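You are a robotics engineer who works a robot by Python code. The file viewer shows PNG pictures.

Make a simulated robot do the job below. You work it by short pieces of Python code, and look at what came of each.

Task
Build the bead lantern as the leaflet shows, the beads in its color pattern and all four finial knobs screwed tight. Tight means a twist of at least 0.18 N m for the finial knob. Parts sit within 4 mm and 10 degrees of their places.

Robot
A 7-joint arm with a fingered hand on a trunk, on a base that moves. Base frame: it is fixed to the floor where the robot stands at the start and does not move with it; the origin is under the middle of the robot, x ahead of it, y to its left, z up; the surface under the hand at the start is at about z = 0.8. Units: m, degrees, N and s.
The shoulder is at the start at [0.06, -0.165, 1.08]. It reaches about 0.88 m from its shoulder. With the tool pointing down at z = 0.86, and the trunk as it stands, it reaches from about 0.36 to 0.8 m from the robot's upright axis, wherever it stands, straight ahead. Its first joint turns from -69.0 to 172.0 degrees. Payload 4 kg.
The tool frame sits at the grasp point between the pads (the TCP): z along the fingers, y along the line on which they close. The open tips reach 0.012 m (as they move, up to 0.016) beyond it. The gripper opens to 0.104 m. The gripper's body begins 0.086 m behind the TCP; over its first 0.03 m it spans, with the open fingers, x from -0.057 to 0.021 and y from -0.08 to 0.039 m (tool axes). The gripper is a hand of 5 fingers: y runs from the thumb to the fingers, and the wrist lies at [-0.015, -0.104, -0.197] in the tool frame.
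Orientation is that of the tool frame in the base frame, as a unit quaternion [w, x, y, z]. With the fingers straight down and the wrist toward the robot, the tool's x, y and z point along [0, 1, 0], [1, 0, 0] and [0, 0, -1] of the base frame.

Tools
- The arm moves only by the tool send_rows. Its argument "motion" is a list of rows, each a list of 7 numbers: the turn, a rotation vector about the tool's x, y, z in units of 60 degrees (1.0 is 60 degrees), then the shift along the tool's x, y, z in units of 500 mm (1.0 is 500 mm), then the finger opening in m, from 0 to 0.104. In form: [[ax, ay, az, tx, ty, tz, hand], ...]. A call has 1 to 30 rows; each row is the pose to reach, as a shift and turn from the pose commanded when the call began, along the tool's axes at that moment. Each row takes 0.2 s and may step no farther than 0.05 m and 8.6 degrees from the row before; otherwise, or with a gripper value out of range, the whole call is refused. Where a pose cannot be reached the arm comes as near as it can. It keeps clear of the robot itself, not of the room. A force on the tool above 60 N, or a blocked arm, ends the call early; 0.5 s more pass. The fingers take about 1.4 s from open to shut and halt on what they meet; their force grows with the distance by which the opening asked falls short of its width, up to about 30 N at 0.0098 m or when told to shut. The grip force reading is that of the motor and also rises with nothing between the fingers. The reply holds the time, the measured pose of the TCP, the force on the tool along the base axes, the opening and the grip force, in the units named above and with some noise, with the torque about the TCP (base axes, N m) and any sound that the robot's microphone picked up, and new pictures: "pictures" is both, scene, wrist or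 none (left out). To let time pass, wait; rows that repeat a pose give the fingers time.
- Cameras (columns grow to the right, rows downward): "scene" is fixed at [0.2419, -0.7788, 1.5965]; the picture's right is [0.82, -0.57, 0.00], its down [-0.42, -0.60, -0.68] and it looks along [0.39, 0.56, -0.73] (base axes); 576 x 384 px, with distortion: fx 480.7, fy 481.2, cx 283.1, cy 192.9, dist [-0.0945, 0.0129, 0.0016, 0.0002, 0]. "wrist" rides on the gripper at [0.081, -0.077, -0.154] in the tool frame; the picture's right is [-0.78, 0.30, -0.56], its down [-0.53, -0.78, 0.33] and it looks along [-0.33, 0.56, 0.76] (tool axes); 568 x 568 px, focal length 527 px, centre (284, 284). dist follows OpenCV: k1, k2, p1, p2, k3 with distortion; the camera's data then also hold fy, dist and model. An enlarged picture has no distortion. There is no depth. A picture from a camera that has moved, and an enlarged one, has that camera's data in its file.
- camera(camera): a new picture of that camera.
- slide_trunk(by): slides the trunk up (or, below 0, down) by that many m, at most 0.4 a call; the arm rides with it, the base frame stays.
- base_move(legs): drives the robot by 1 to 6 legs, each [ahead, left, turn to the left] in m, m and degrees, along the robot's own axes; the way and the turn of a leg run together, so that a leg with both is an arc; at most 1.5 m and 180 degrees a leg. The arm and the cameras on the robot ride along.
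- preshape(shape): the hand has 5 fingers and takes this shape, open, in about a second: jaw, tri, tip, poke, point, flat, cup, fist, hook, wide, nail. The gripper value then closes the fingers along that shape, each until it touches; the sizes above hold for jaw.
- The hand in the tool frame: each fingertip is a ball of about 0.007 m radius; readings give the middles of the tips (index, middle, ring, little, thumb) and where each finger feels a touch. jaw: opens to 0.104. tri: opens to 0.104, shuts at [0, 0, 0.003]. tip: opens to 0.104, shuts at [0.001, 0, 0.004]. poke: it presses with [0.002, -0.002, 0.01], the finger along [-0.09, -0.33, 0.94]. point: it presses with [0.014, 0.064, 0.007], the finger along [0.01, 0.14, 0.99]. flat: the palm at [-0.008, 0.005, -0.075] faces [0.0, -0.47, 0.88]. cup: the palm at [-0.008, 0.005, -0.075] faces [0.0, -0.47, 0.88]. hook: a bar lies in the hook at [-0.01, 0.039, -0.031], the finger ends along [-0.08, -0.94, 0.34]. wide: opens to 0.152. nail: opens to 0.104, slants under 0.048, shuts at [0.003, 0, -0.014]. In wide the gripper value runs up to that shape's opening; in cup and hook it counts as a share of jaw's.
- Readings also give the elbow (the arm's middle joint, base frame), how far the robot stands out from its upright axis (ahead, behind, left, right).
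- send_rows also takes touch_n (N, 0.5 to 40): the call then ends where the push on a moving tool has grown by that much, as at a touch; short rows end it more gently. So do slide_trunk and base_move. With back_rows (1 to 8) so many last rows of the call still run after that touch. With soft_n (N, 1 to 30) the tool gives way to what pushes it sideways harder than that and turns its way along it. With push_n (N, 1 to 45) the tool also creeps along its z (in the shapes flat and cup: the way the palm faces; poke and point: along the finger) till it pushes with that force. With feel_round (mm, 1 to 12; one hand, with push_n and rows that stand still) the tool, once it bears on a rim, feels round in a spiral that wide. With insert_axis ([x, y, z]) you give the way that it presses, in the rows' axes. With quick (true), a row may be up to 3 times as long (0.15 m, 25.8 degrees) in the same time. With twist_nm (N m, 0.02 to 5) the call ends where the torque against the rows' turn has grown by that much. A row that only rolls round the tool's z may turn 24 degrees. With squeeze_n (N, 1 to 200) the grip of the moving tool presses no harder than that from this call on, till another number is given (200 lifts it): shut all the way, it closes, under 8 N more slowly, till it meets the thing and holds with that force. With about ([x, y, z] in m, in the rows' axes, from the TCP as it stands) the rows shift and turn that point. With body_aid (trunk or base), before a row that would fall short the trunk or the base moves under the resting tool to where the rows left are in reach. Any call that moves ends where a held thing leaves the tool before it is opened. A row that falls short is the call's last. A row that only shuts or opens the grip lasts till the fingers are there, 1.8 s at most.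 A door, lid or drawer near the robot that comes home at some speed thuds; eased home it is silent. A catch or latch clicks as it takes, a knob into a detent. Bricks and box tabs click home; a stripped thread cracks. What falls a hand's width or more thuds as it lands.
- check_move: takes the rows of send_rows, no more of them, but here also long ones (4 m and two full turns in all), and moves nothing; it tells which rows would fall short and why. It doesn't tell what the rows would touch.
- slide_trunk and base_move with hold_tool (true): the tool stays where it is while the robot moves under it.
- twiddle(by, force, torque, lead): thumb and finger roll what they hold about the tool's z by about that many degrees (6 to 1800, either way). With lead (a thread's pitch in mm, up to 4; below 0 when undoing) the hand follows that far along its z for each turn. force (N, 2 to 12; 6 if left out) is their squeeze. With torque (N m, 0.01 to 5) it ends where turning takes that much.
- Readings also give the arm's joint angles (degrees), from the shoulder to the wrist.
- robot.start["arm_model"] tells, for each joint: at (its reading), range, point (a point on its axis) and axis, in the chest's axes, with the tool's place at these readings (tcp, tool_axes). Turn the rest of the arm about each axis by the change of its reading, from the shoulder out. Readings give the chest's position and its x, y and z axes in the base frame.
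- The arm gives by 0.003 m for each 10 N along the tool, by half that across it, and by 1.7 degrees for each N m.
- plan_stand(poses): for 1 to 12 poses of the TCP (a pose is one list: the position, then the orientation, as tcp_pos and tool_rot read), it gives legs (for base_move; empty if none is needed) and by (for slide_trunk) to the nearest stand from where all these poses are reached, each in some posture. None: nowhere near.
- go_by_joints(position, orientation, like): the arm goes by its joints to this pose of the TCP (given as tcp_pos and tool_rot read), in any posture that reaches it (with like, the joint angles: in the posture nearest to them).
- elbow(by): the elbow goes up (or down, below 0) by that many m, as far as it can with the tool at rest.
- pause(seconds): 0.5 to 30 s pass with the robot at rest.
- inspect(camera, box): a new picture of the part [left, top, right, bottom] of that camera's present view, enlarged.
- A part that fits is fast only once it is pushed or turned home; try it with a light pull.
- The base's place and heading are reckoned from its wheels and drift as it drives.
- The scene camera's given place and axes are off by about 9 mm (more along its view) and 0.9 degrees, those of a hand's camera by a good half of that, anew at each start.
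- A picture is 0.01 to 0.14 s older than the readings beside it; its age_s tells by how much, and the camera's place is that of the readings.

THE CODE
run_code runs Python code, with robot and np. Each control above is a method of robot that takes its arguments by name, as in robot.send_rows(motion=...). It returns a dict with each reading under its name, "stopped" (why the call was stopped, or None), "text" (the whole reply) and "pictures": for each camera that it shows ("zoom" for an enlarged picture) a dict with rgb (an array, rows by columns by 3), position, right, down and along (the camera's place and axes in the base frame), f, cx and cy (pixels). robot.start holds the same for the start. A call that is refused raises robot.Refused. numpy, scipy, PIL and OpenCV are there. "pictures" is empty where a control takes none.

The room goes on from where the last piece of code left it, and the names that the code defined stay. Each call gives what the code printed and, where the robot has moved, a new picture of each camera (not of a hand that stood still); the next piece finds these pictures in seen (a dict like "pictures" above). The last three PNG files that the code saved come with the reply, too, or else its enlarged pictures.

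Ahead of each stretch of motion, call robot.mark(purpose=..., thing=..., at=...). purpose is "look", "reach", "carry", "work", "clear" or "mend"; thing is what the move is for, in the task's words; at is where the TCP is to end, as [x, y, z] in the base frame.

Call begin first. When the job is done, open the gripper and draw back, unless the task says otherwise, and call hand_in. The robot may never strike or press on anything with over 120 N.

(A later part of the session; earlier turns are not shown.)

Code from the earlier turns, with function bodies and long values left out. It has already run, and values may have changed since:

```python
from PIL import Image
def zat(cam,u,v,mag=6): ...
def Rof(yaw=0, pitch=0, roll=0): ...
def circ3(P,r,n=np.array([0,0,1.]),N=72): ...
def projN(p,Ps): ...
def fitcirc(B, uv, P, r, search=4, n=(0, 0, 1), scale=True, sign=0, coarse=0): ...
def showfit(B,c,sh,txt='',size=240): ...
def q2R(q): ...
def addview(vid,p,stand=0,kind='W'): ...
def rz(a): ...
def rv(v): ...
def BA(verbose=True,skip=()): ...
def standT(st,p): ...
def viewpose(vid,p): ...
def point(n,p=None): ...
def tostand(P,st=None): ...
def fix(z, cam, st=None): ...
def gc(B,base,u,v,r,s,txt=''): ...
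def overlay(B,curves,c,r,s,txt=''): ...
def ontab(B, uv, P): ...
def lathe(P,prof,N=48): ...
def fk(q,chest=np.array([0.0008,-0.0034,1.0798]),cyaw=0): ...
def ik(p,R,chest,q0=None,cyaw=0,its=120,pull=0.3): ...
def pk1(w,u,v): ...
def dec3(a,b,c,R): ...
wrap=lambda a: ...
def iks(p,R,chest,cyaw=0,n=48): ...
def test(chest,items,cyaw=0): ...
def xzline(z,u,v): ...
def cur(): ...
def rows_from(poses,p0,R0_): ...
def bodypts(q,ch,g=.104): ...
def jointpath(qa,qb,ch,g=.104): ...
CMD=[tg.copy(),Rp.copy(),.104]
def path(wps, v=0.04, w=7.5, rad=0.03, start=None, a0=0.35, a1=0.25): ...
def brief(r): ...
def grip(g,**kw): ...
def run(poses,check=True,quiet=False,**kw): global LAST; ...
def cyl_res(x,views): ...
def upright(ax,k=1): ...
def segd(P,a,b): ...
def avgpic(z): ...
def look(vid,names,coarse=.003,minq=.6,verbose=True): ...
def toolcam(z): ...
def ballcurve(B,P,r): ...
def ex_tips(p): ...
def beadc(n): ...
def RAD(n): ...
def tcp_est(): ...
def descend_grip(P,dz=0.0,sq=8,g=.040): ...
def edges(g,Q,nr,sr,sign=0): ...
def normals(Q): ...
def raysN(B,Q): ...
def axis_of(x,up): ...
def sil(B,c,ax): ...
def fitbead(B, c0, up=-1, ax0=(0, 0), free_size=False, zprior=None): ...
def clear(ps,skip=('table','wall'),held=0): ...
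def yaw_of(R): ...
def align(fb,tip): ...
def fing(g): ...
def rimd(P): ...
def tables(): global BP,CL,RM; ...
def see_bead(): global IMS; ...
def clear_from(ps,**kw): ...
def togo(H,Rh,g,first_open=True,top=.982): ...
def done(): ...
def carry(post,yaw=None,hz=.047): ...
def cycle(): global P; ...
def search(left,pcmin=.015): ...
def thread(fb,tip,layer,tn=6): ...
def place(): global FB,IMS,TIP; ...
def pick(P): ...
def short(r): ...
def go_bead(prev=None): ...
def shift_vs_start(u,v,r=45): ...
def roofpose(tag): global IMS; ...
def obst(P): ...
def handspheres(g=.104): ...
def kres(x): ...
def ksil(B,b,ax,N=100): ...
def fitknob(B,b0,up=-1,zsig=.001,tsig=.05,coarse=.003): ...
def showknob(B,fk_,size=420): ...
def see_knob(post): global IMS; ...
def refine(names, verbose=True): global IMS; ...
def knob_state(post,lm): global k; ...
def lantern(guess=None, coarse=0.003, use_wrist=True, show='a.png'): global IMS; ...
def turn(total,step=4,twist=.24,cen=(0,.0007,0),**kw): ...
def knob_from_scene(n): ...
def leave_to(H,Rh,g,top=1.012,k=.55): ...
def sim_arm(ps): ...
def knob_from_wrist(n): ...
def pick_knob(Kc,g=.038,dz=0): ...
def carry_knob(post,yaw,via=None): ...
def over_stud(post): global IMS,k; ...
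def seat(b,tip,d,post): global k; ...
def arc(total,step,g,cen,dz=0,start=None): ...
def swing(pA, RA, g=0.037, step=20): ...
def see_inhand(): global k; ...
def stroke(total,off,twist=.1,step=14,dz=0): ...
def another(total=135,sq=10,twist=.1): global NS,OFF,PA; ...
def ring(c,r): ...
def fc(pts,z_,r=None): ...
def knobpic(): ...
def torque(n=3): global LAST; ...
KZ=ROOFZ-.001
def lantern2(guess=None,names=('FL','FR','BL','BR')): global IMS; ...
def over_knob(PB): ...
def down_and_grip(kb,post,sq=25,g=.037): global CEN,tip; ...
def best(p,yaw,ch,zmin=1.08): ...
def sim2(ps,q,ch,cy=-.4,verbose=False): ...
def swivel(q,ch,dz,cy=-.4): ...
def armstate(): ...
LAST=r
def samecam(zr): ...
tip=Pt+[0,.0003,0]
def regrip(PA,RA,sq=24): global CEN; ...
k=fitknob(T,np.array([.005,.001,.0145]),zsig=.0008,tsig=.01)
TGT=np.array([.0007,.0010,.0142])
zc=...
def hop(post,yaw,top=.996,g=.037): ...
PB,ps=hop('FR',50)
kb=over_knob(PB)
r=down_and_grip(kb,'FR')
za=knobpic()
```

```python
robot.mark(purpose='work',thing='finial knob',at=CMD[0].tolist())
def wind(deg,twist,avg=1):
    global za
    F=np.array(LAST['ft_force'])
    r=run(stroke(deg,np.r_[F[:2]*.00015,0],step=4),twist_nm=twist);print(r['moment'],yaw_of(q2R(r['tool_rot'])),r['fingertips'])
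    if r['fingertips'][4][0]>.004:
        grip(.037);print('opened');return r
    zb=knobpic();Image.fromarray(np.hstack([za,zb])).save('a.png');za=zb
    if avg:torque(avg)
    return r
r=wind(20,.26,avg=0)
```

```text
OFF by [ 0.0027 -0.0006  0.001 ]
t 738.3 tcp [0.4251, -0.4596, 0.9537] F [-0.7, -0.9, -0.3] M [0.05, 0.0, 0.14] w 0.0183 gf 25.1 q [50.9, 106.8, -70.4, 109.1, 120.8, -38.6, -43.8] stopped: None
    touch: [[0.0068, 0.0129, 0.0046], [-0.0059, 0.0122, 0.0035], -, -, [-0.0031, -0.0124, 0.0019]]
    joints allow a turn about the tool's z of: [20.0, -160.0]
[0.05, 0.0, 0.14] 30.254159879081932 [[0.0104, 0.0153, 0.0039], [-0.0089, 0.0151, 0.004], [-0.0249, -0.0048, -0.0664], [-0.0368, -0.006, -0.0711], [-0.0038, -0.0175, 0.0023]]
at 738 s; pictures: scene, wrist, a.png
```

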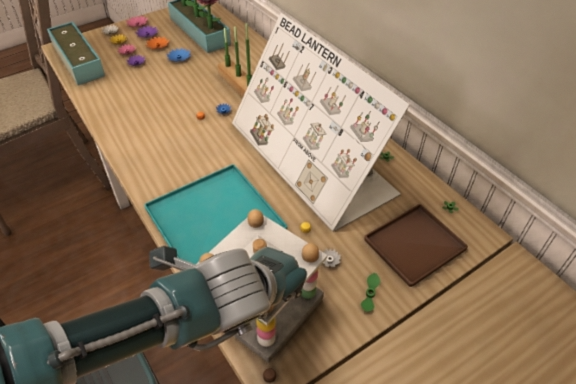

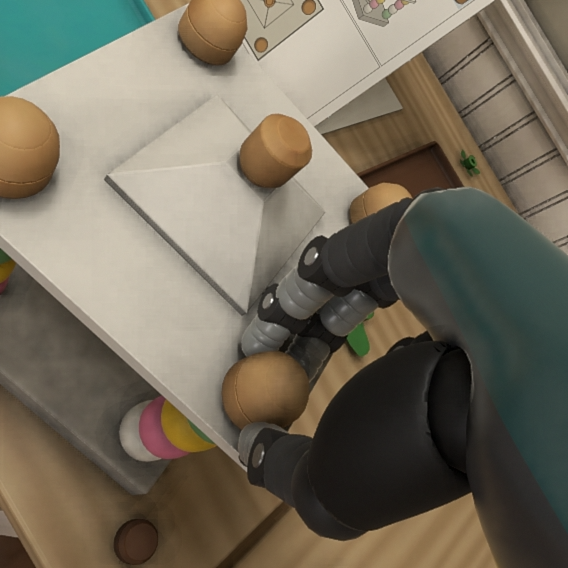

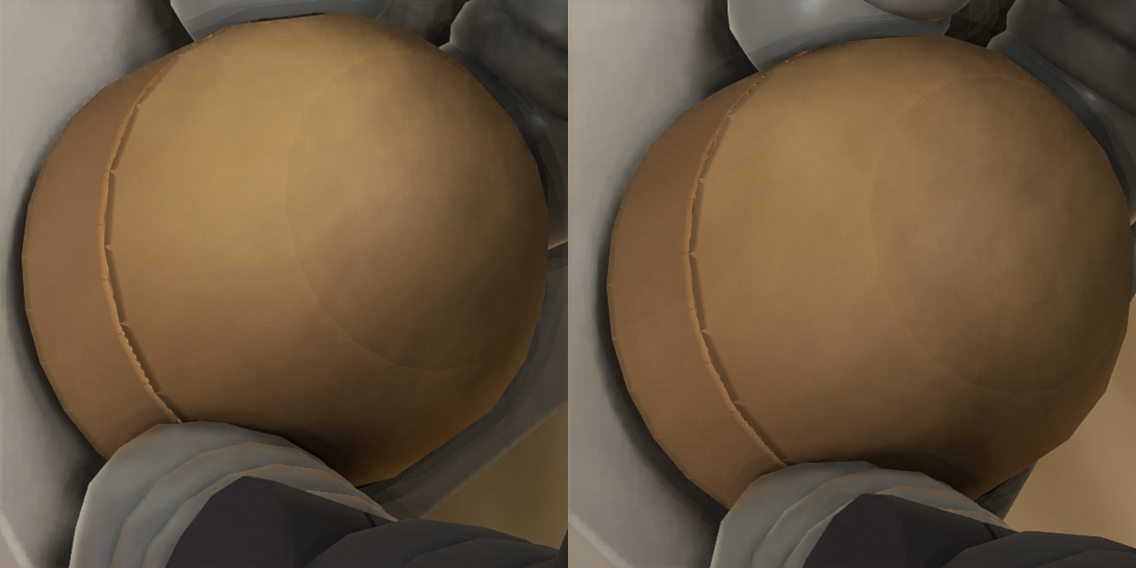

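```python
see_inhand();CEN=np.r_[k['b'][:2],0]
ps=stroke(52,np.zeros(3),step=4);q1,ch1,cy=armstate();print(sim2(ps,q1,ch1,verbose=True))
print(robot.check_move(motion=rows_from(ps,CMD[0],CMD[1]))['text'])
```

```text
in tool [-0.0824  0.0919 13.7993] bottom - tip [ -0.5177  -1.5092 -12.357 ]
[ 0.422 -0.459  0.953] 28 [ 50. 106. -69. 110. 118. -37. -38.] [ 0.04 -0.53  1.26] {}
[ 0.422 -0.459  0.953] 25 [ 48. 107. -68. 112. 115. -35. -33.] [ 0.04 -0.53  1.27] {}
[ 0.422 -0.459  0.953] 21 [ 46. 108. -67. 113. 111. -33. -26.] [ 0.03 -0.53  1.27] {}
[ 0.422 -0.459  0.953] 18 [ 44. 109. -66. 115. 106. -30. -18.] [ 0.03 -0.52  1.28] {}
[ 0.422 -0.459  0.953] 14 [ 42. 109. -65. 116. 101. -28. -10.] [ 0.03 -0.52  1.28] {}
[ 0.422 -0.459  0.953] 10 [ 40. 110. -63. 118.  95. -27.   0.] [ 0.03 -0.52  1.29] {}
[ 0.422 -0.459  0.953] 6 [ 38. 111. -62. 119.  88. -27.  10.] [ 0.03 -0.52  1.29] {}
[ 0.422 -0.459  0.953] 2 [ 38. 111. -62. 120.  80. -27.  21.] [ 0.04 -0.52  1.29] {}
[ 0.422 -0.459  0.953] -2 [ 38. 111. -62. 122.  74. -29.  30.] [ 0.04 -0.52  1.29] {}
[ 0.422 -0.459  0.953] -6 [ 39. 110. -62. 123.  68. -31.  39.] [ 0.03 -0.52  1.29] {}
[ 0.422 -0.459  0.953] -10 [ 40. 110. -63. 124.  63. -34.  46.] [ 0.03 -0.52  1.29] {}
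[ 0.422 -0.459  0.953] -13 [ 41. 109. -63. 125.  59. -37.  53.] [ 0.04 -0.52  1.28] {}
[ 0.422 -0.459  0.953] -17 [ 42. 109. -63. 126.  56. -40.  59.] [ 0.04 -0.52  1.28] {}
[ 0.422 -0.459  0.953] -20 [ 42. 108. -63. 126.  54. -43.  63.] [ 0.04 -0.52  1.28] {}
[ 0.422 -0.459  0.953] -22 [ 43. 108. -63. 127.  53. -45.  65.] [ 0.04 -0.53  1.28] {}
({}, 17, array([ 42.6384, 107.8022, -63.2965, 126.7548,  52.9917, -44.6145,  65.3432]), array([ 0.04, -0.53,  1.28]))
every row is in reach
fingertips at the last pose, as now bent (base frame): [[0.444, -0.456, 0.948], [0.436, -0.473, 0.948], [0.411, -0.48, 1.018], [0.406, -0.491, 1.023], [0.407, -0.456, 0.95]]
at 738 s; pictures: scene, wrist, b.png
```

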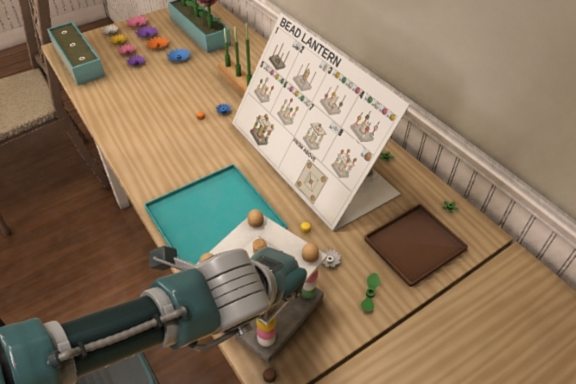

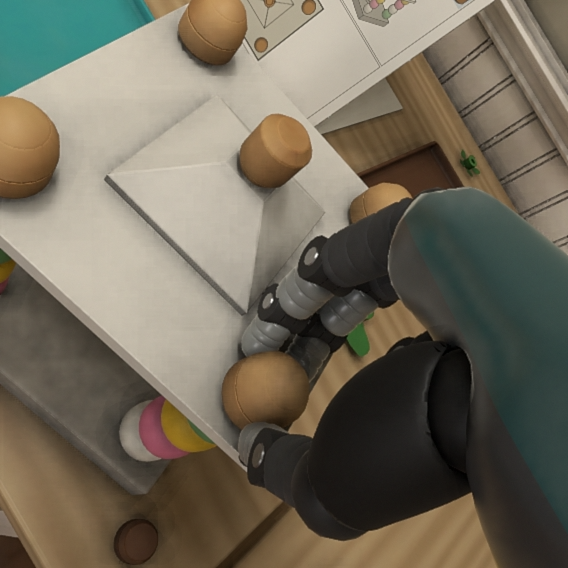

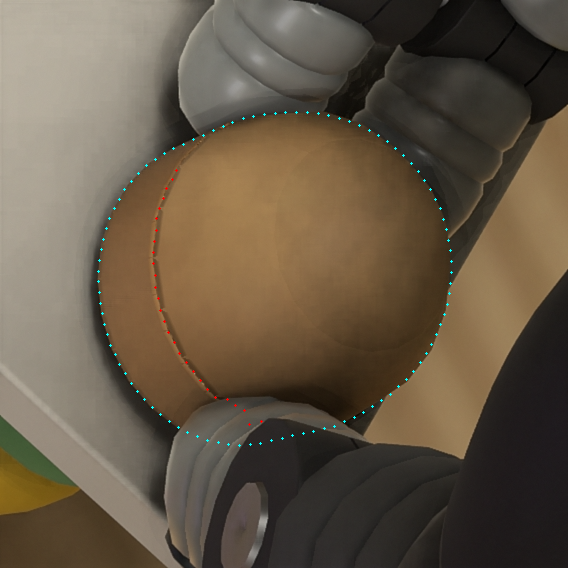

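```python
r=wind(30,.11,avg=1);see_inhand();
```

```text
OFF by [ 0.0021 -0.0001 -0.0002]
t 740.9 tcp [0.4244, -0.4592, 0.9525] F [-0.8, -1.5, -0.1] M [0.05, -0.03, 0.21] w 0.0183 gf 25.3 q [38.6, 112.1, -62.9, 120.4, 80.2, -27.0, 21.2] stopped: None
    touch: [[0.0076, 0.0131, 0.0041], [-0.0056, 0.0115, 0.0055], -, -, [0.0002, -0.0131, 0.0024]]
    joints allow a turn about the tool's z of: [140.0, 0.0]
[0.05, -0.03, 0.21] 0.648320031731654 [[0.0086, 0.016, 0.0043], [-0.0091, 0.0153, 0.0025], [-0.0249, -0.0048, -0.0664], [-0.0368, -0.006, -0.0711], [-0.0011, -0.0177, 0.0023]]
Mz [0.21, 0.17] mean 0.190 F [-1.79, -1.01, 0.14]
   in tool [ 0.8326  0.2361 13.9669] bottom - tip [ -1.0193  -1.311  -13.1039]
at 741 s; pictures: scene, wrist, a.png, b.png
```

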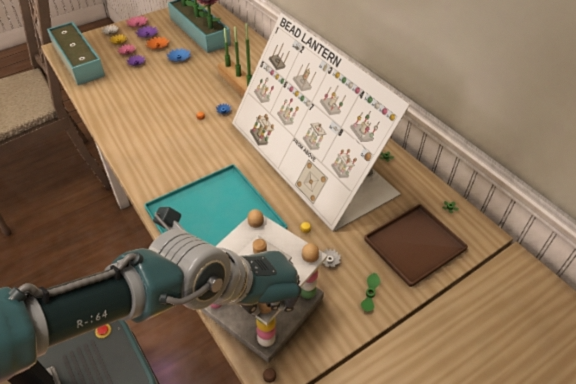

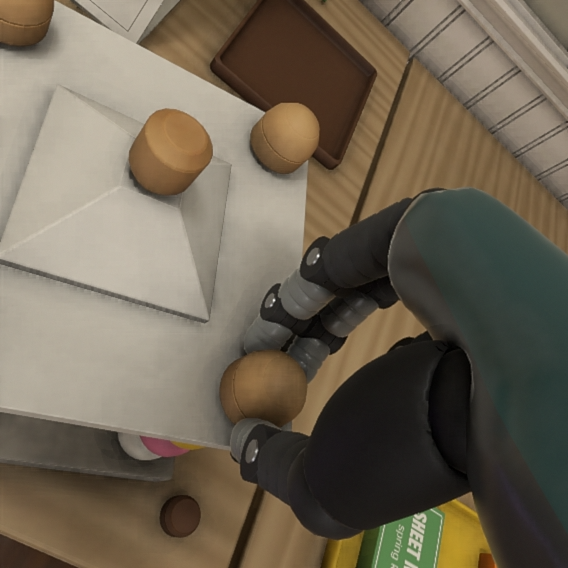

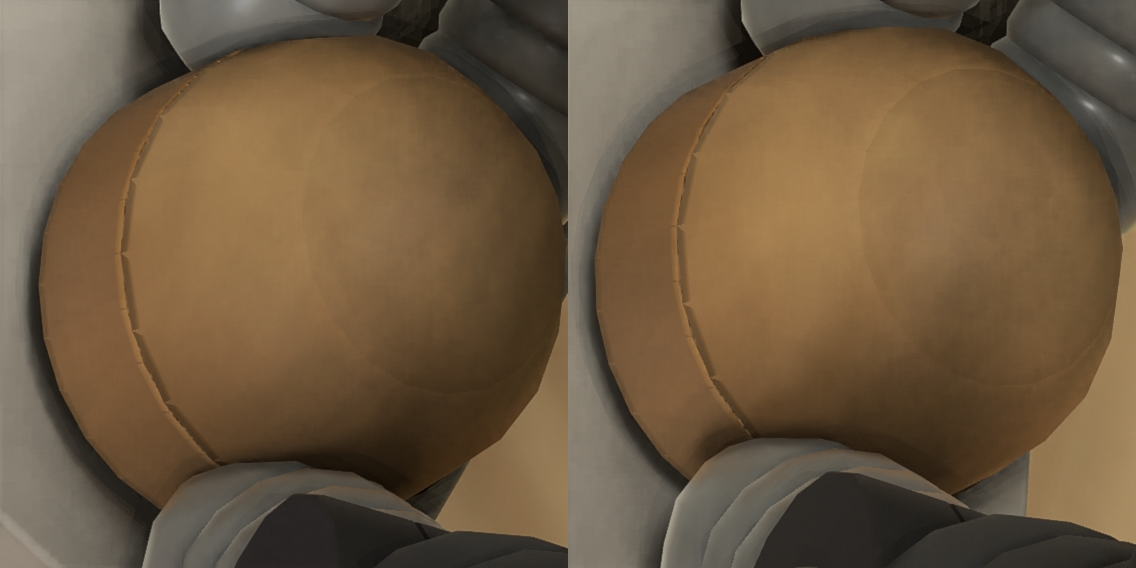

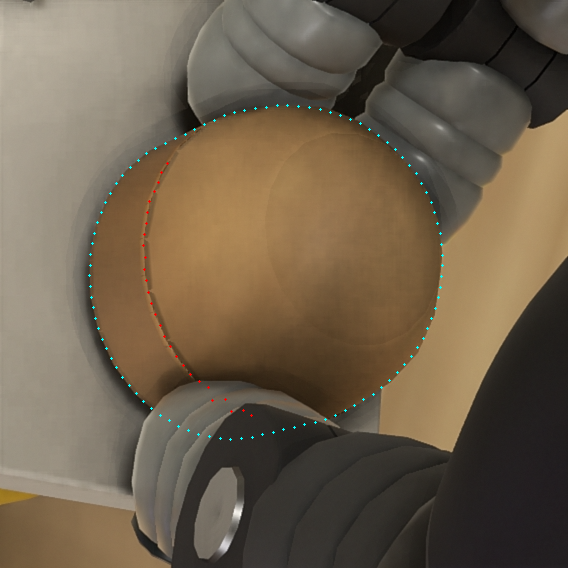

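```python
CEN=np.r_[k['b'][:2],0]
r=wind(16,.09,avg=1)
if CMD[2]==0 and LAST['fingertips'][4][0]<.0012:
    see_inhand();CEN=np.r_[k['b'][:2],0]
    r=wind(11,.07,avg=1)
```

```text
OFF by [ 0.0021  0.0001 -0.0003]
t 742.9 tcp [0.4239, -0.4591, 0.9524] F [-2.1, -2.0, 1.2] M [0.02, -0.05, 0.28] w 0.0183 gf 25.0 q [42.5, 110.7, -64.8, 125.1, 58.4, -37.1, 54.6] stopped: None
    touch: [[0.0069, 0.0127, 0.0037], [-0.0062, 0.0121, 0.0045], -, -, [-0.0003, -0.0138, 0.0013]]
    joints allow a turn about the tool's z of: [90.0, -10.0]
[0.02, -0.05, 0.28] -15.687472328492673 [[0.0086, 0.016, 0.0043], [-0.0091, 0.0153, 0.0025], [-0.0249, -0.0048, -0.0664], [-0.0368, -0.006, -0.0711], [-0.0008, -0.019, 0.0022]]
Mz [0.28, 0.28] mean 0.280 F [-1.22, -1.6, 1.25]
   in tool [ 0.7373  0.3113 13.9169] bottom - tip [ -0.6407  -0.8977 -12.7206]
OFF by [0.0023 0.0009 0.0014]
t 744.9 tcp [0.424, -0.4586, 0.9541] F [-1.3, -0.6, 0.3] M [0.01, -0.06, 0.31] w 0.0183 gf 24.8 q [44.3, 108.5, -64.7, 127.5, 51.6, -47.3, 69.6] stopped: None
    touch: [[0.0073, 0.0128, 0.0042], [-0.0065, 0.0124, 0.0042], -, -, [0.0002, -0.0143, 0.0019]]
    joints allow a turn about the tool's z of: [80.0, -20.0]
[0.01, -0.06, 0.31] -26.499400913736306 [[0.0086, 0.016, 0.0043], [-0.0091, 0.0153, 0.0025], [-0.0249, -0.0048, -0.0664], [-0.0368, -0.006, -0.0711], [-0.0008, -0.019, 0.0022]]
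Mz [0.31, 0.3] mean 0.305 F [-1.81, -0.86, -0.01]
at 745 s; pictures: scene, wrist, b.png, a.png
```

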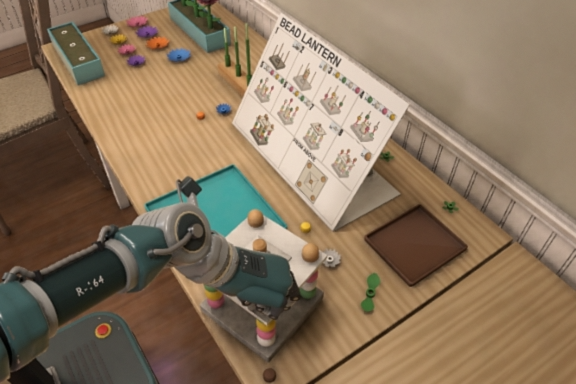

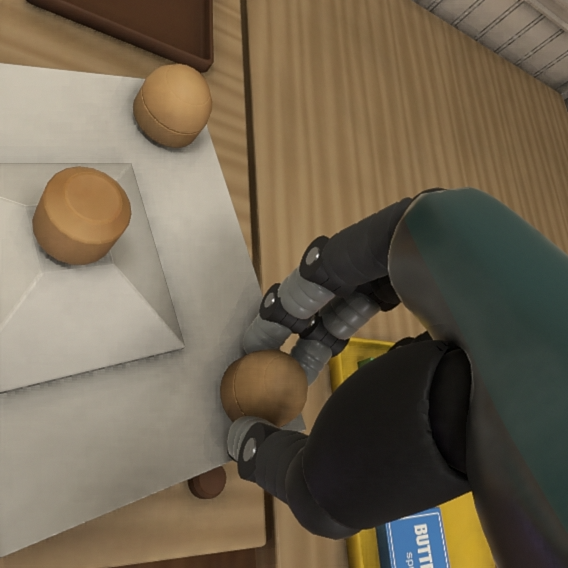

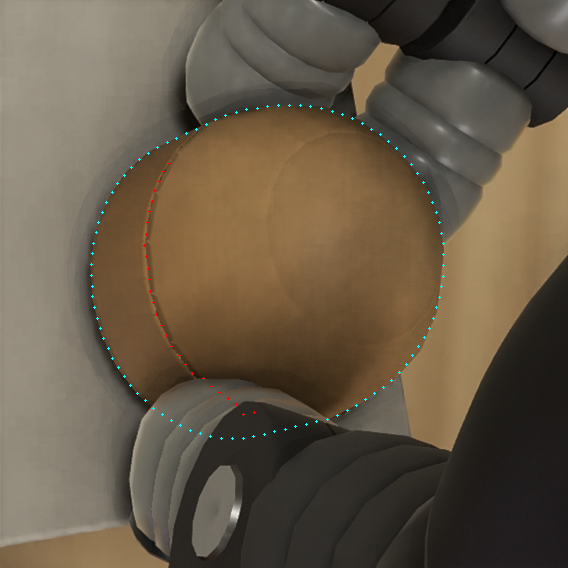

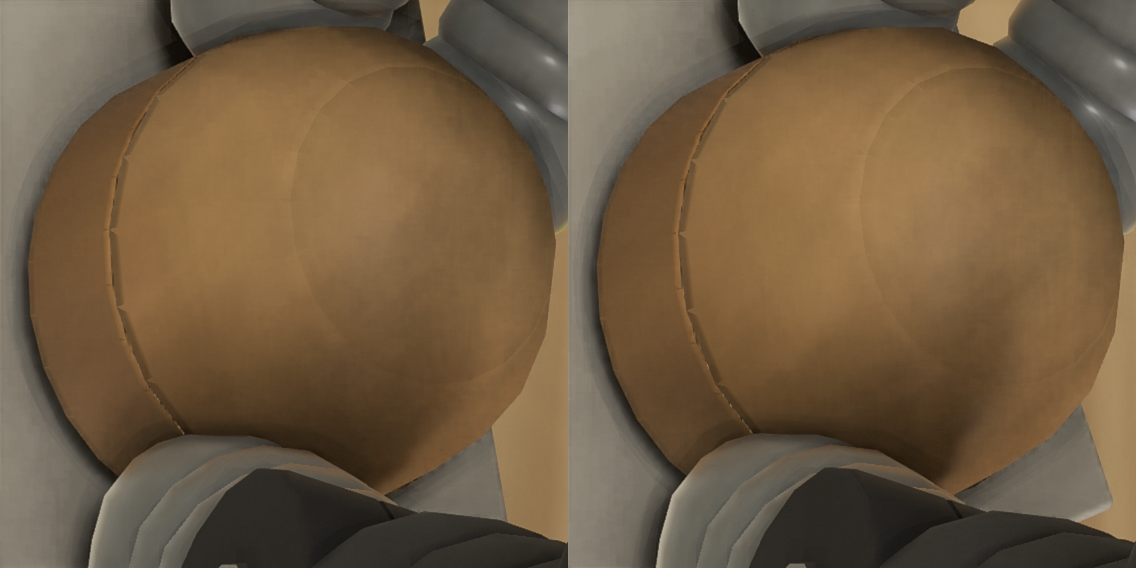

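```python
for y in(50,70,90):
    PB,ps=hop('FL',y)
    print('   ',robot.check_move(motion=rows_from(ps+[(PB+[0,0,.014],Rof(y-d_),.037) for d_ in(0,20,40,60)],CMD[0],CMD[1]))['text'][:160])
```

```text
14 {'posts': 0.029, 'stack': 0.045, 'roof': 0.035, 'handle': 0.014, 'knobs': 0.016} {'posts': 0.011, 'stack': 0.011, 'roof': 0.001, 'handle': 0.01, 'knobs': 0.0} ({}, 'margin', -1, [48.0, 103.0, -67.0, 145.0, 42.0, -62.0, 81.0], [0.06, -0.53, 1.25])
    every row is in reach
fingertips at the last pose, as now bent (base frame): [[0.411, -0.34, 0.95], [0.407, -0.359, 0.951], [0.385, -0.37, 1.02], [0.382, -0.381
17 {'posts': 0.029, 'stack': 0.045, 'roof': 0.035, 'handle': 0.014, 'knobs': 0.016} {'posts': 0.011, 'stack': 0.011, 'roof': 0.001, 'handle': 0.014, 'knobs': 0.0} ({}, 'margin', 3, [46.0, 109.0, -67.0, 141.0, 51.0, -41.0, 57.0], [0.04, -0.52, 1.28])
    every row is in reach
fingertips at the last pose, as now bent (base frame): [[0.408, -0.334, 0.95], [0.41, -0.353, 0.951], [0.393, -0.371, 1.02], [0.395, -0.38
20 {'posts': 0.029, 'stack': 0.045, 'roof': 0.035, 'handle': 0.014, 'knobs': 0.016} {'posts': 0.011, 'stack': 0.011, 'roof': 0.001, 'handle': 0.014, 'knobs': 0.0} ({}, 'margin', 9, [41.0, 112.0, -63.0, 135.0, 76.0, -28.0, 17.0], [0.04, -0.52, 1.29])
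    every row is in reach
fingertips at the last pose, as now bent (base frame): [[0.403, -0.33, 0.95], [0.412, -0.347, 0.951], [0.402, -0.37, 1.02], [0.407, -0.381
at 745 s; pictures: scene, wrist
```

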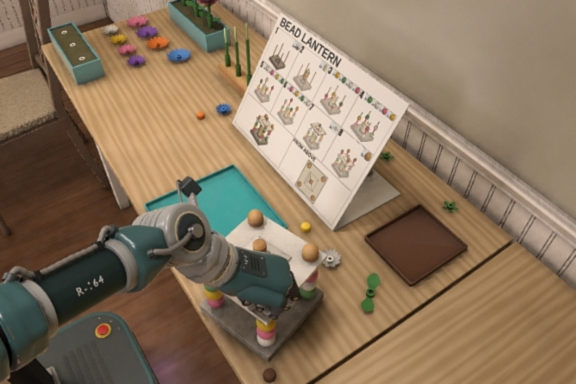

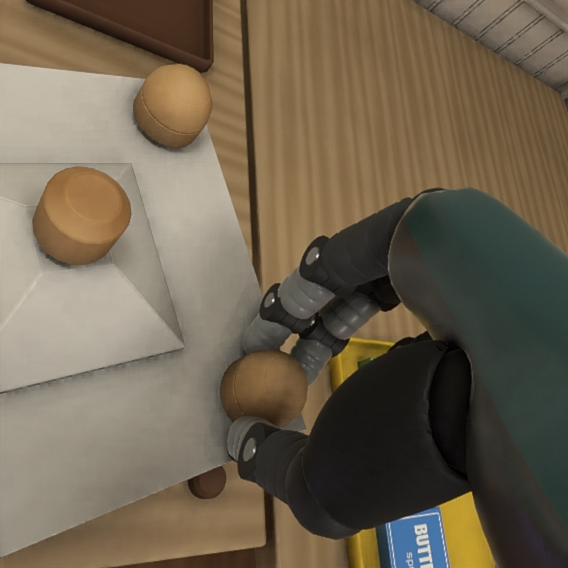

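```python
PB,ps=hop('FL',85,top=1.003)
robot.mark(purpose='reach',thing='finial knob',at=(PB+[0,0,.014]).tolist())
r=run(ps);short(r);assert not r['stopped']
kb=over_knob(PB);assert kb['inl'][0]>.7
r=down_and_grip(kb,'FL');za=knobpic();F=np.array(r['ft_force'])
assert np.hypot(*F[:2])<3.5 and abs(k['b'][0]-.0007)<.0016 and -.0005<k['b'][1]<.0025
robot.mark(purpose='work',thing='finial knob',at=CMD[0].tolist())
r=wind(20,.27,avg=1)
```

```text
19 {'posts': 0.029, 'stack': 0.045, 'roof': 0.035, 'handle': 0.016, 'knobs': 0.016} {'posts': 0.011, 'stack': 0.011, 'roof': 0.001, 'handle': 0.014, 'knobs': 0.0} ({}, 'margin', 7, [42.0, 111.0, -64.0, 137.0, 68.0, -30.0, 29.0], [0.04, -0.52, 1.29])
OFF by [ 0.0026  0.001  -0.0001]
t 750.6 tcp [0.3944, -0.3463, 0.9869] F [-0.3, -0.5, 0.9] M [-0.02, 0.0, 0.04] w 0.0369 gf 0.2 q [57.0, 95.6, -63.0, 113.1, 126.1, -71.4, -75.3] stopped: None
    joints allow a turn about the tool's z of: [90.0, -130.0]
  t 750.6 tcp [0.3944, -0.3463, 0.9869] F [-0.3, -0.5, 0.9] w 0.0369 gf 0.2 q [57, 96, -63, 113, 126, -71, -75] el [0.09, -0.53, 1.22] [] 
[ 0.3911 -0.3467  0.9388] [-0.1429 -0.5042 -1.2462] (0.98, 1.0)
OFF by [0.0031 0.0012 0.0007]
  t 752.3 tcp [0.3928, -0.3473, 0.9537] F [-0.6, 0.8, 0.0] w 0.0369 gf 0.2 q [54, 95, -66, 113, 125, -67, -79] el [0.1, -0.52, 1.22] [] 
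   in tool [ 1.0169  1.1344 14.5311] bottom - tip [  0.344   -0.2027 -12.2937]
OFF by [0.0039 0.0008 0.0007]
  t 753.8 tcp [0.3933, -0.3476, 0.9535] F [0.3, 0.5, -0.6] w 0.023 gf 17.6 q [54, 95, -66, 112, 125, -67, -79] el [0.1, -0.52, 1.22] ['touch: [[0.0065, 0.0144, 0.003], [-0.0063, 0.0129, 0.0033], -, -, [-0.0001, -0.0114, 0.0019]]'] 
[-0.02, 0.01, 0.0] [[0.0079, 0.0191, 0.0038], [-0.0092, 0.016, 0.0032], [-0.0255, -0.0068, -0.0585], [-0.0358, -0.0086, -0.063], [0.0011, -0.0172, 0.0017]]
   in tool [ 1.5361  1.3466 14.2693] bottom - tip [  0.3315  -0.3065 -12.2752]
OFF by [ 0.0053 -0.0005 -0.    ]
t 755.9 tcp [0.3942, -0.3492, 0.9528] F [2.9, -1.2, 0.0] M [0.08, -0.01, 0.17] w 0.0202 gf 24.9 q [52.0, 101.7, -67.6, 118.5, 123.0, -51.8, -63.5] stopped: None
    touch: [[0.0077, 0.0139, 0.0031], [-0.0055, 0.0113, 0.0063], -, -, [-0.0007, -0.0113, 0.0019]]
    joints allow a turn about the tool's z of: [30.0, -150.0]
[0.08, -0.01, 0.17] 65.17854669930443 [[0.0091, 0.0184, 0.0031], [-0.0101, 0.014, 0.0029], [-0.0255, -0.0036, -0.0649], [-0.0367, -0.0065, -0.0701], [-0.0025, -0.0168, 0.0019]]
Mz [0.17, 0.2] mean 0.185 F [3.04, -0.96, 1.22]
at 756 s; pictures: scene, wrist, b.png, a.png
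```

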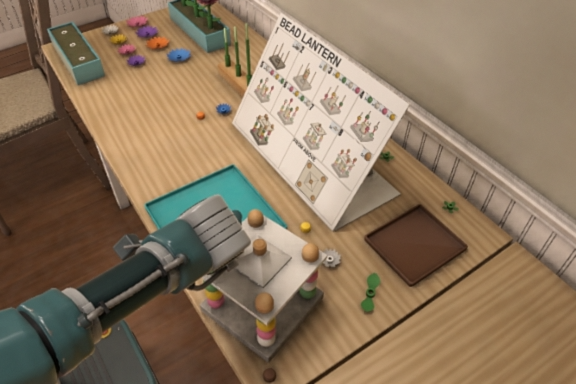

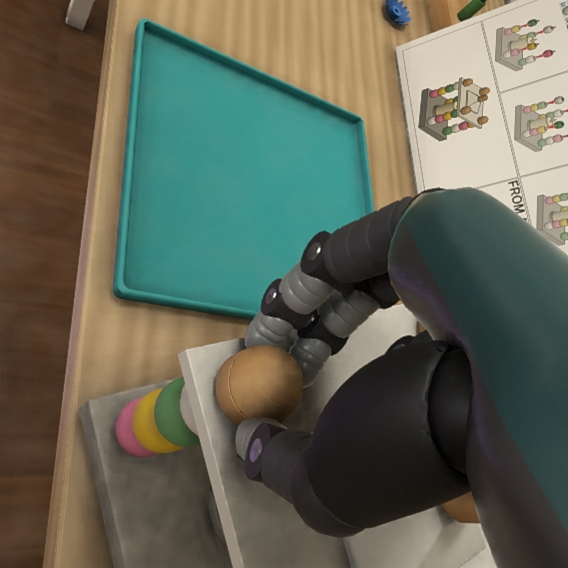

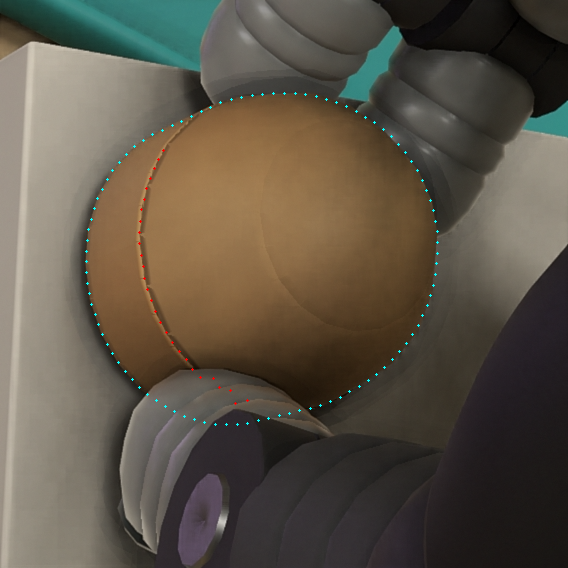

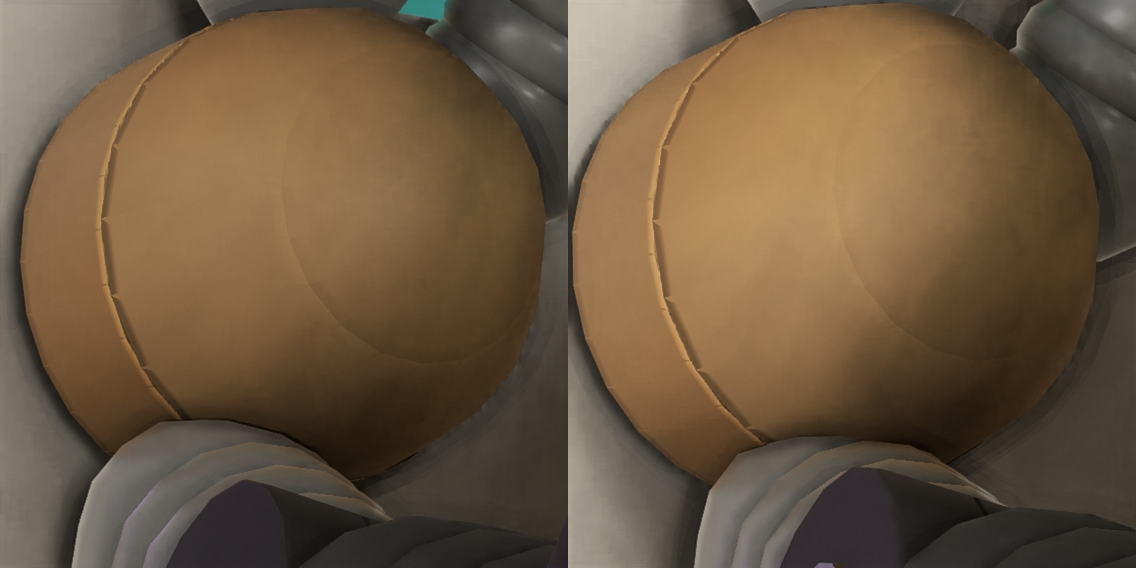

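```python
see_inhand();CEN=np.r_[k['b'][:2],0]
r=wind(12,.09,avg=1)
```

```text
in tool [ 2.9049  0.9646 14.0381] bottom - tip [  0.6336  -0.8329 -13.119 ]
resynced
t 758.0 tcp [0.3962, -0.3516, 0.9535] F [6.8, -4.7, 0.1] M [0.04, -0.05, 0.14] w 0.019 gf 25.0 q [50.9, 104.2, -67.9, 121.0, 120.6, -45.4, -55.6] stopped: stopped in row 4: the torque grew by the amount asked; the commanded pose is now the measured one
    touch: [[0.0091, 0.0151, 0.004], [-0.0055, 0.0053, 0.0011], -, -, [0.0034, -0.0108, 0.0022]]
    joints allow a turn about the tool's z of: [30.0, -160.0]
    stopped in row 4: the torque grew by the amount asked; the commanded pose is now the measured one
[0.04, -0.05, 0.14] 56.64553812873949 [[0.0096, 0.0192, 0.0043], [-0.0107, 0.0083, 0.0003], [-0.0255, -0.0036, -0.0649], [-0.0367, -0.0065, -0.0701], [0.001, -0.0153, 0.0023]]
Mz [0.14, 0.15] mean 0.145 F [5.78, -3.83, -0.22]
at 759 s; pictures: scene, wrist, b.png, a.png
```

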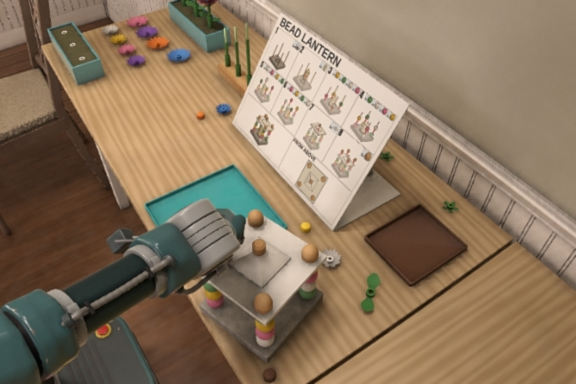

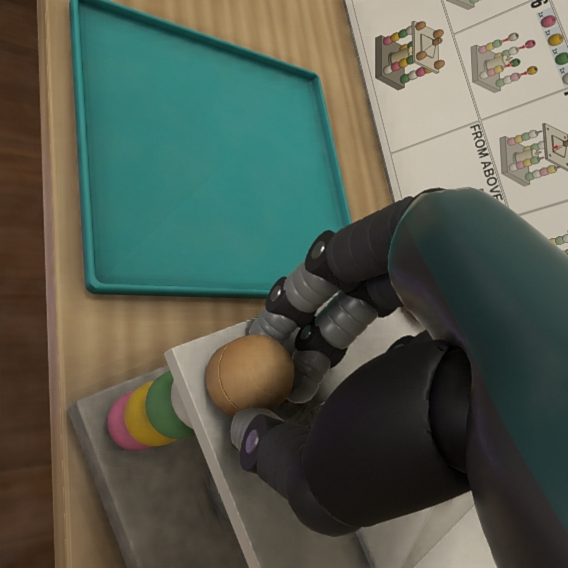

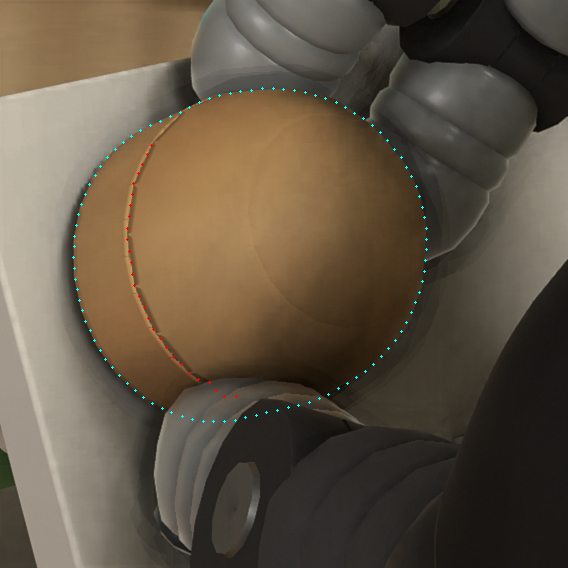

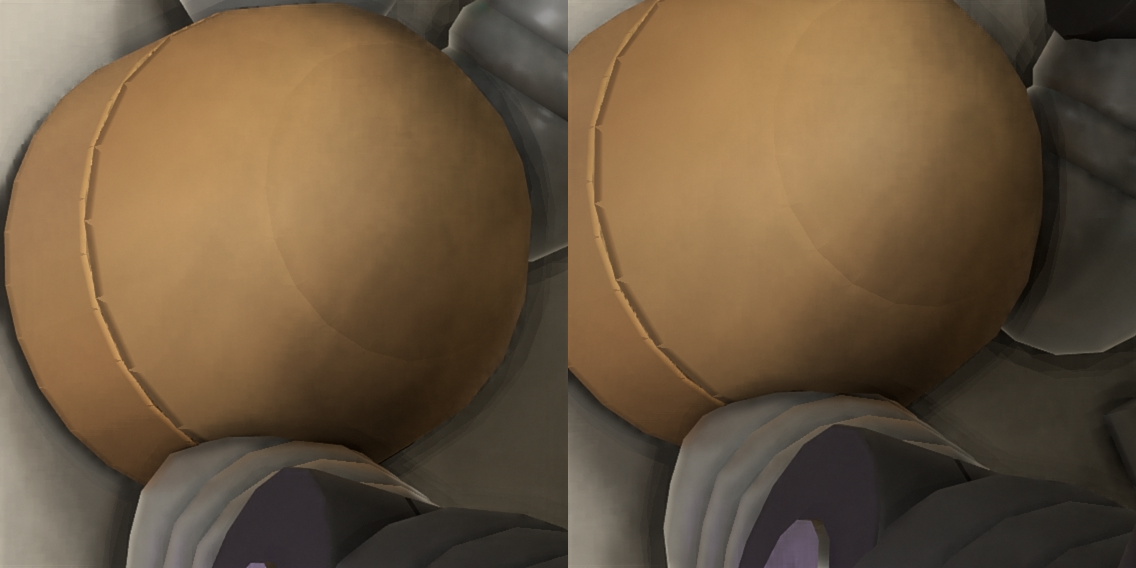

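```python
robot.mark(purpose='mend',thing='finial knob',at=CMD[0].tolist())
r=grip(.039,quiet=True);short(r)
z=zat('wrist',255,385,4);T=toolcam(z);k=fitknob(T,np.array([.006,.002,.0145]),zsig=.0008,tsig=.01,coarse=.003);Image.fromarray(showknob(T,k,568)).save('b.png')
p,R=tcp_est();b=p+R@k['b'];print(k['b']*1000,k['inl'],(b-tip)*1000,CMD[0]-p)
lantern2(names=('FL','FR','BL','BR'))
```

```text
OFF by [ 0.001  -0.0018 -0.0001]
  t 761.4 tcp [0.3972, -0.3534, 0.9534] F [-0.3, 0.1, 0.6] w 0.0392 gf 0.1 q [51, 104, -68, 120, 121, -46, -56] el [0.06, -0.52, 1.25] [] 
[ 9.21    2.6287 13.4307] (0.98, 1.0) [ -0.434    0.0902 -11.8508] [-0.0008  0.0018  0.0002]
  FL [ 4.76  5.45 -0.  ] (0.26, 0.16129032258064516)
  FR [-1.78  0.34 -0.  ] (0.88, 0.9642857142857143)
  BL [-0.14 -0.41 -0.  ] (0.58, 0.9393939393939394)
  BR [-1.37 -0.91 -0.  ] (0.61, 0.967741935483871)
lantern moved mm [-9.6496  2.1773] deg 16.81 [ 0.  0. -0. -0.]
at 761 s; pictures: scene, wrist, b.png, c.png
```

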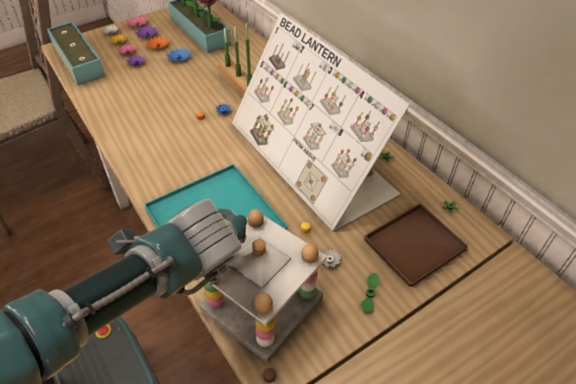

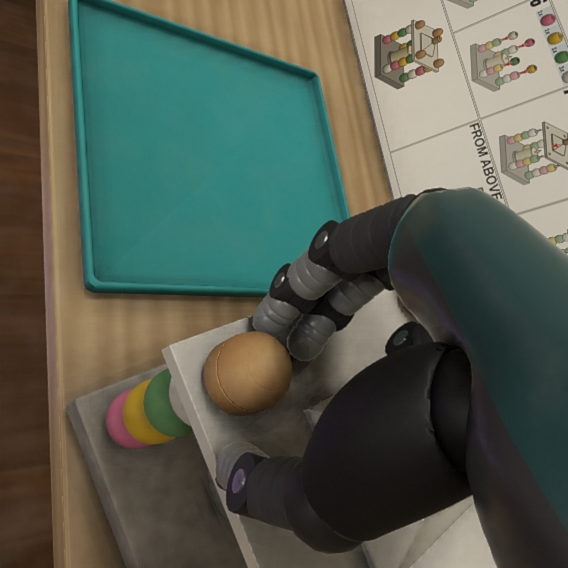

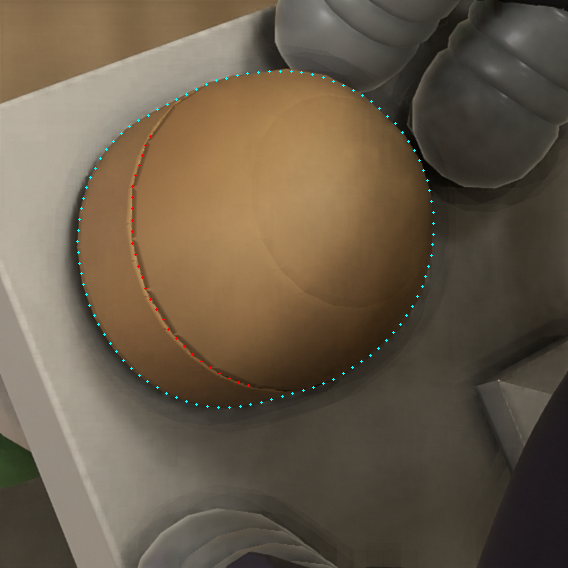

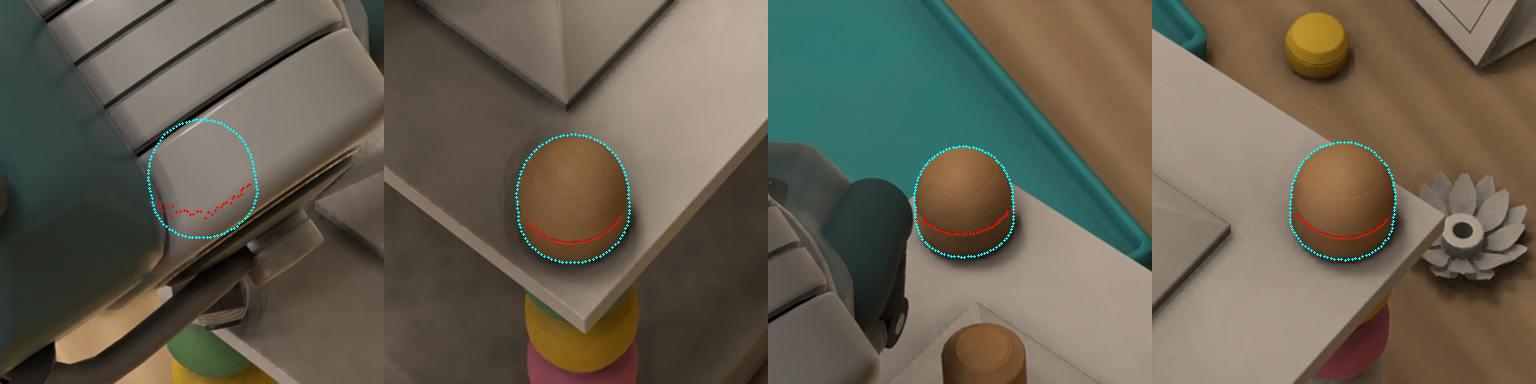

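```python
TGT=np.array([.0003,.0008,.0141]);tip=tostand(point('FL'))
d=k['b']-TGT;G=CMD[0]+CMD[1]@d+[-.0015,.0003,0]
r=run([(G,CMD[1],.039)],quiet=True);short(r);see_inhand();d=k['b']-TGT;assert np.abs(d).max()<.004
G=CMD[0]+CMD[1]@(d*[1,1,.5])
r=run([(G,CMD[1],.032),(G,CMD[1],0)],squeeze_n=25,quiet=True);short(r);print(r['moment'],r['fingertips']);see_inhand();CEN=np.r_[k['b'][:2],0];za=knobpic()
```

```text
OFF by [-0.0031  0.0021  0.0008]
  t 762.1 tcp [0.3852, -0.3428, 0.9549] F [0.1, -0.2, -0.2] w 0.0395 gf 0.0 q [50, 105, -68, 123, 120, -44, -55] el [0.04, -0.52, 1.26] [] 
   in tool [-5.9089 -0.0545 14.8534] bottom - tip [ -0.4465  -0.3158 -11.8658]
Traceback (most recent call last):
  File "code186", line 3, in <module>
    r=run([(G,CMD[1],.039)],quiet=True);short(r);see_inhand();d=k['b']-TGT;assert np.abs(d).max()<.004
                                                                                  ^^^^^^^^^^^^^^^^^^^^
AssertionError
at 762 s; pictures: scene, wrist, b.png
```

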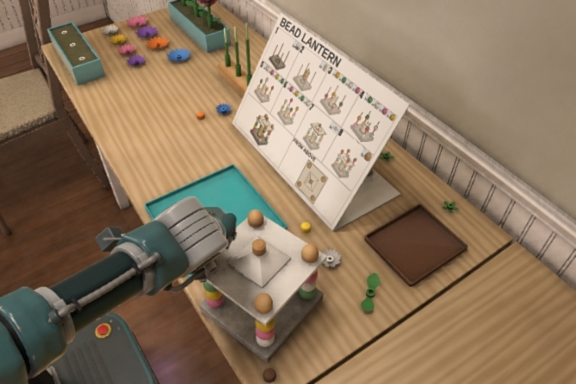

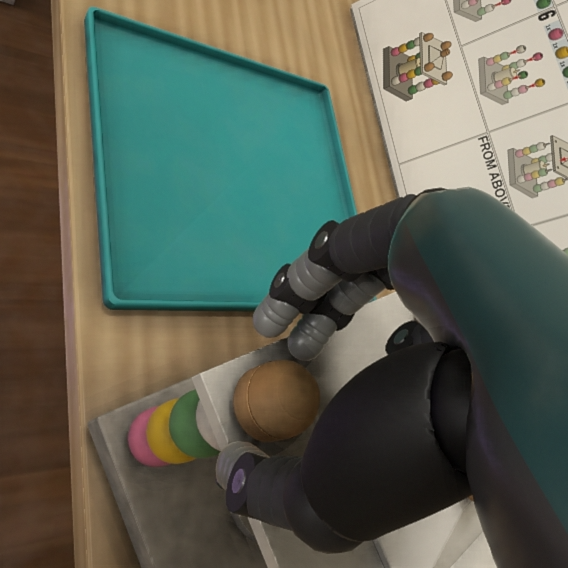

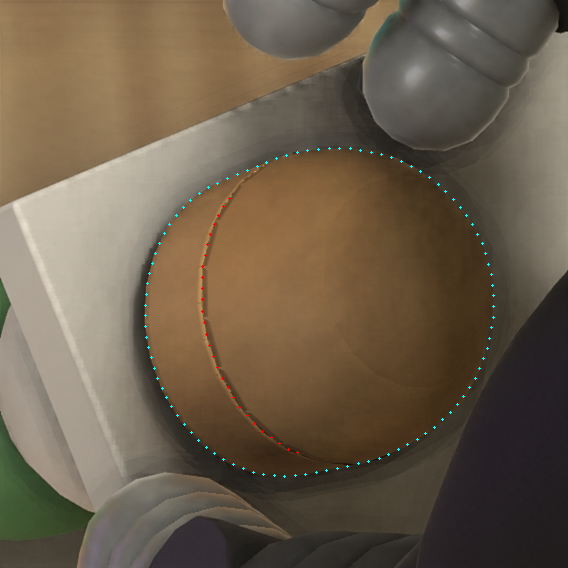

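```python
d=k['b']-TGT;G=CMD[0]+CMD[1]@(d*[.45,.6,.5])
r=run([((G+CMD[0])/2,CMD[1],.039),(G,CMD[1],.039)],quiet=True);short(r);see_inhand();
```

```text
OFF by [-0.0025  0.0022 -0.0008]
  t 762.8 tcp [0.3878, -0.3446, 0.953] F [-0.2, -0.1, -0.6] w 0.0395 gf 0.0 q [50, 105, -68, 123, 120, -44, -55] el [0.05, -0.52, 1.26] [] 
   in tool [-2.9779  0.2686 13.9223] bottom - tip [  0.3508  -0.1938 -12.6903]
at 763 s; pictures: scene, wrist, b.png
```

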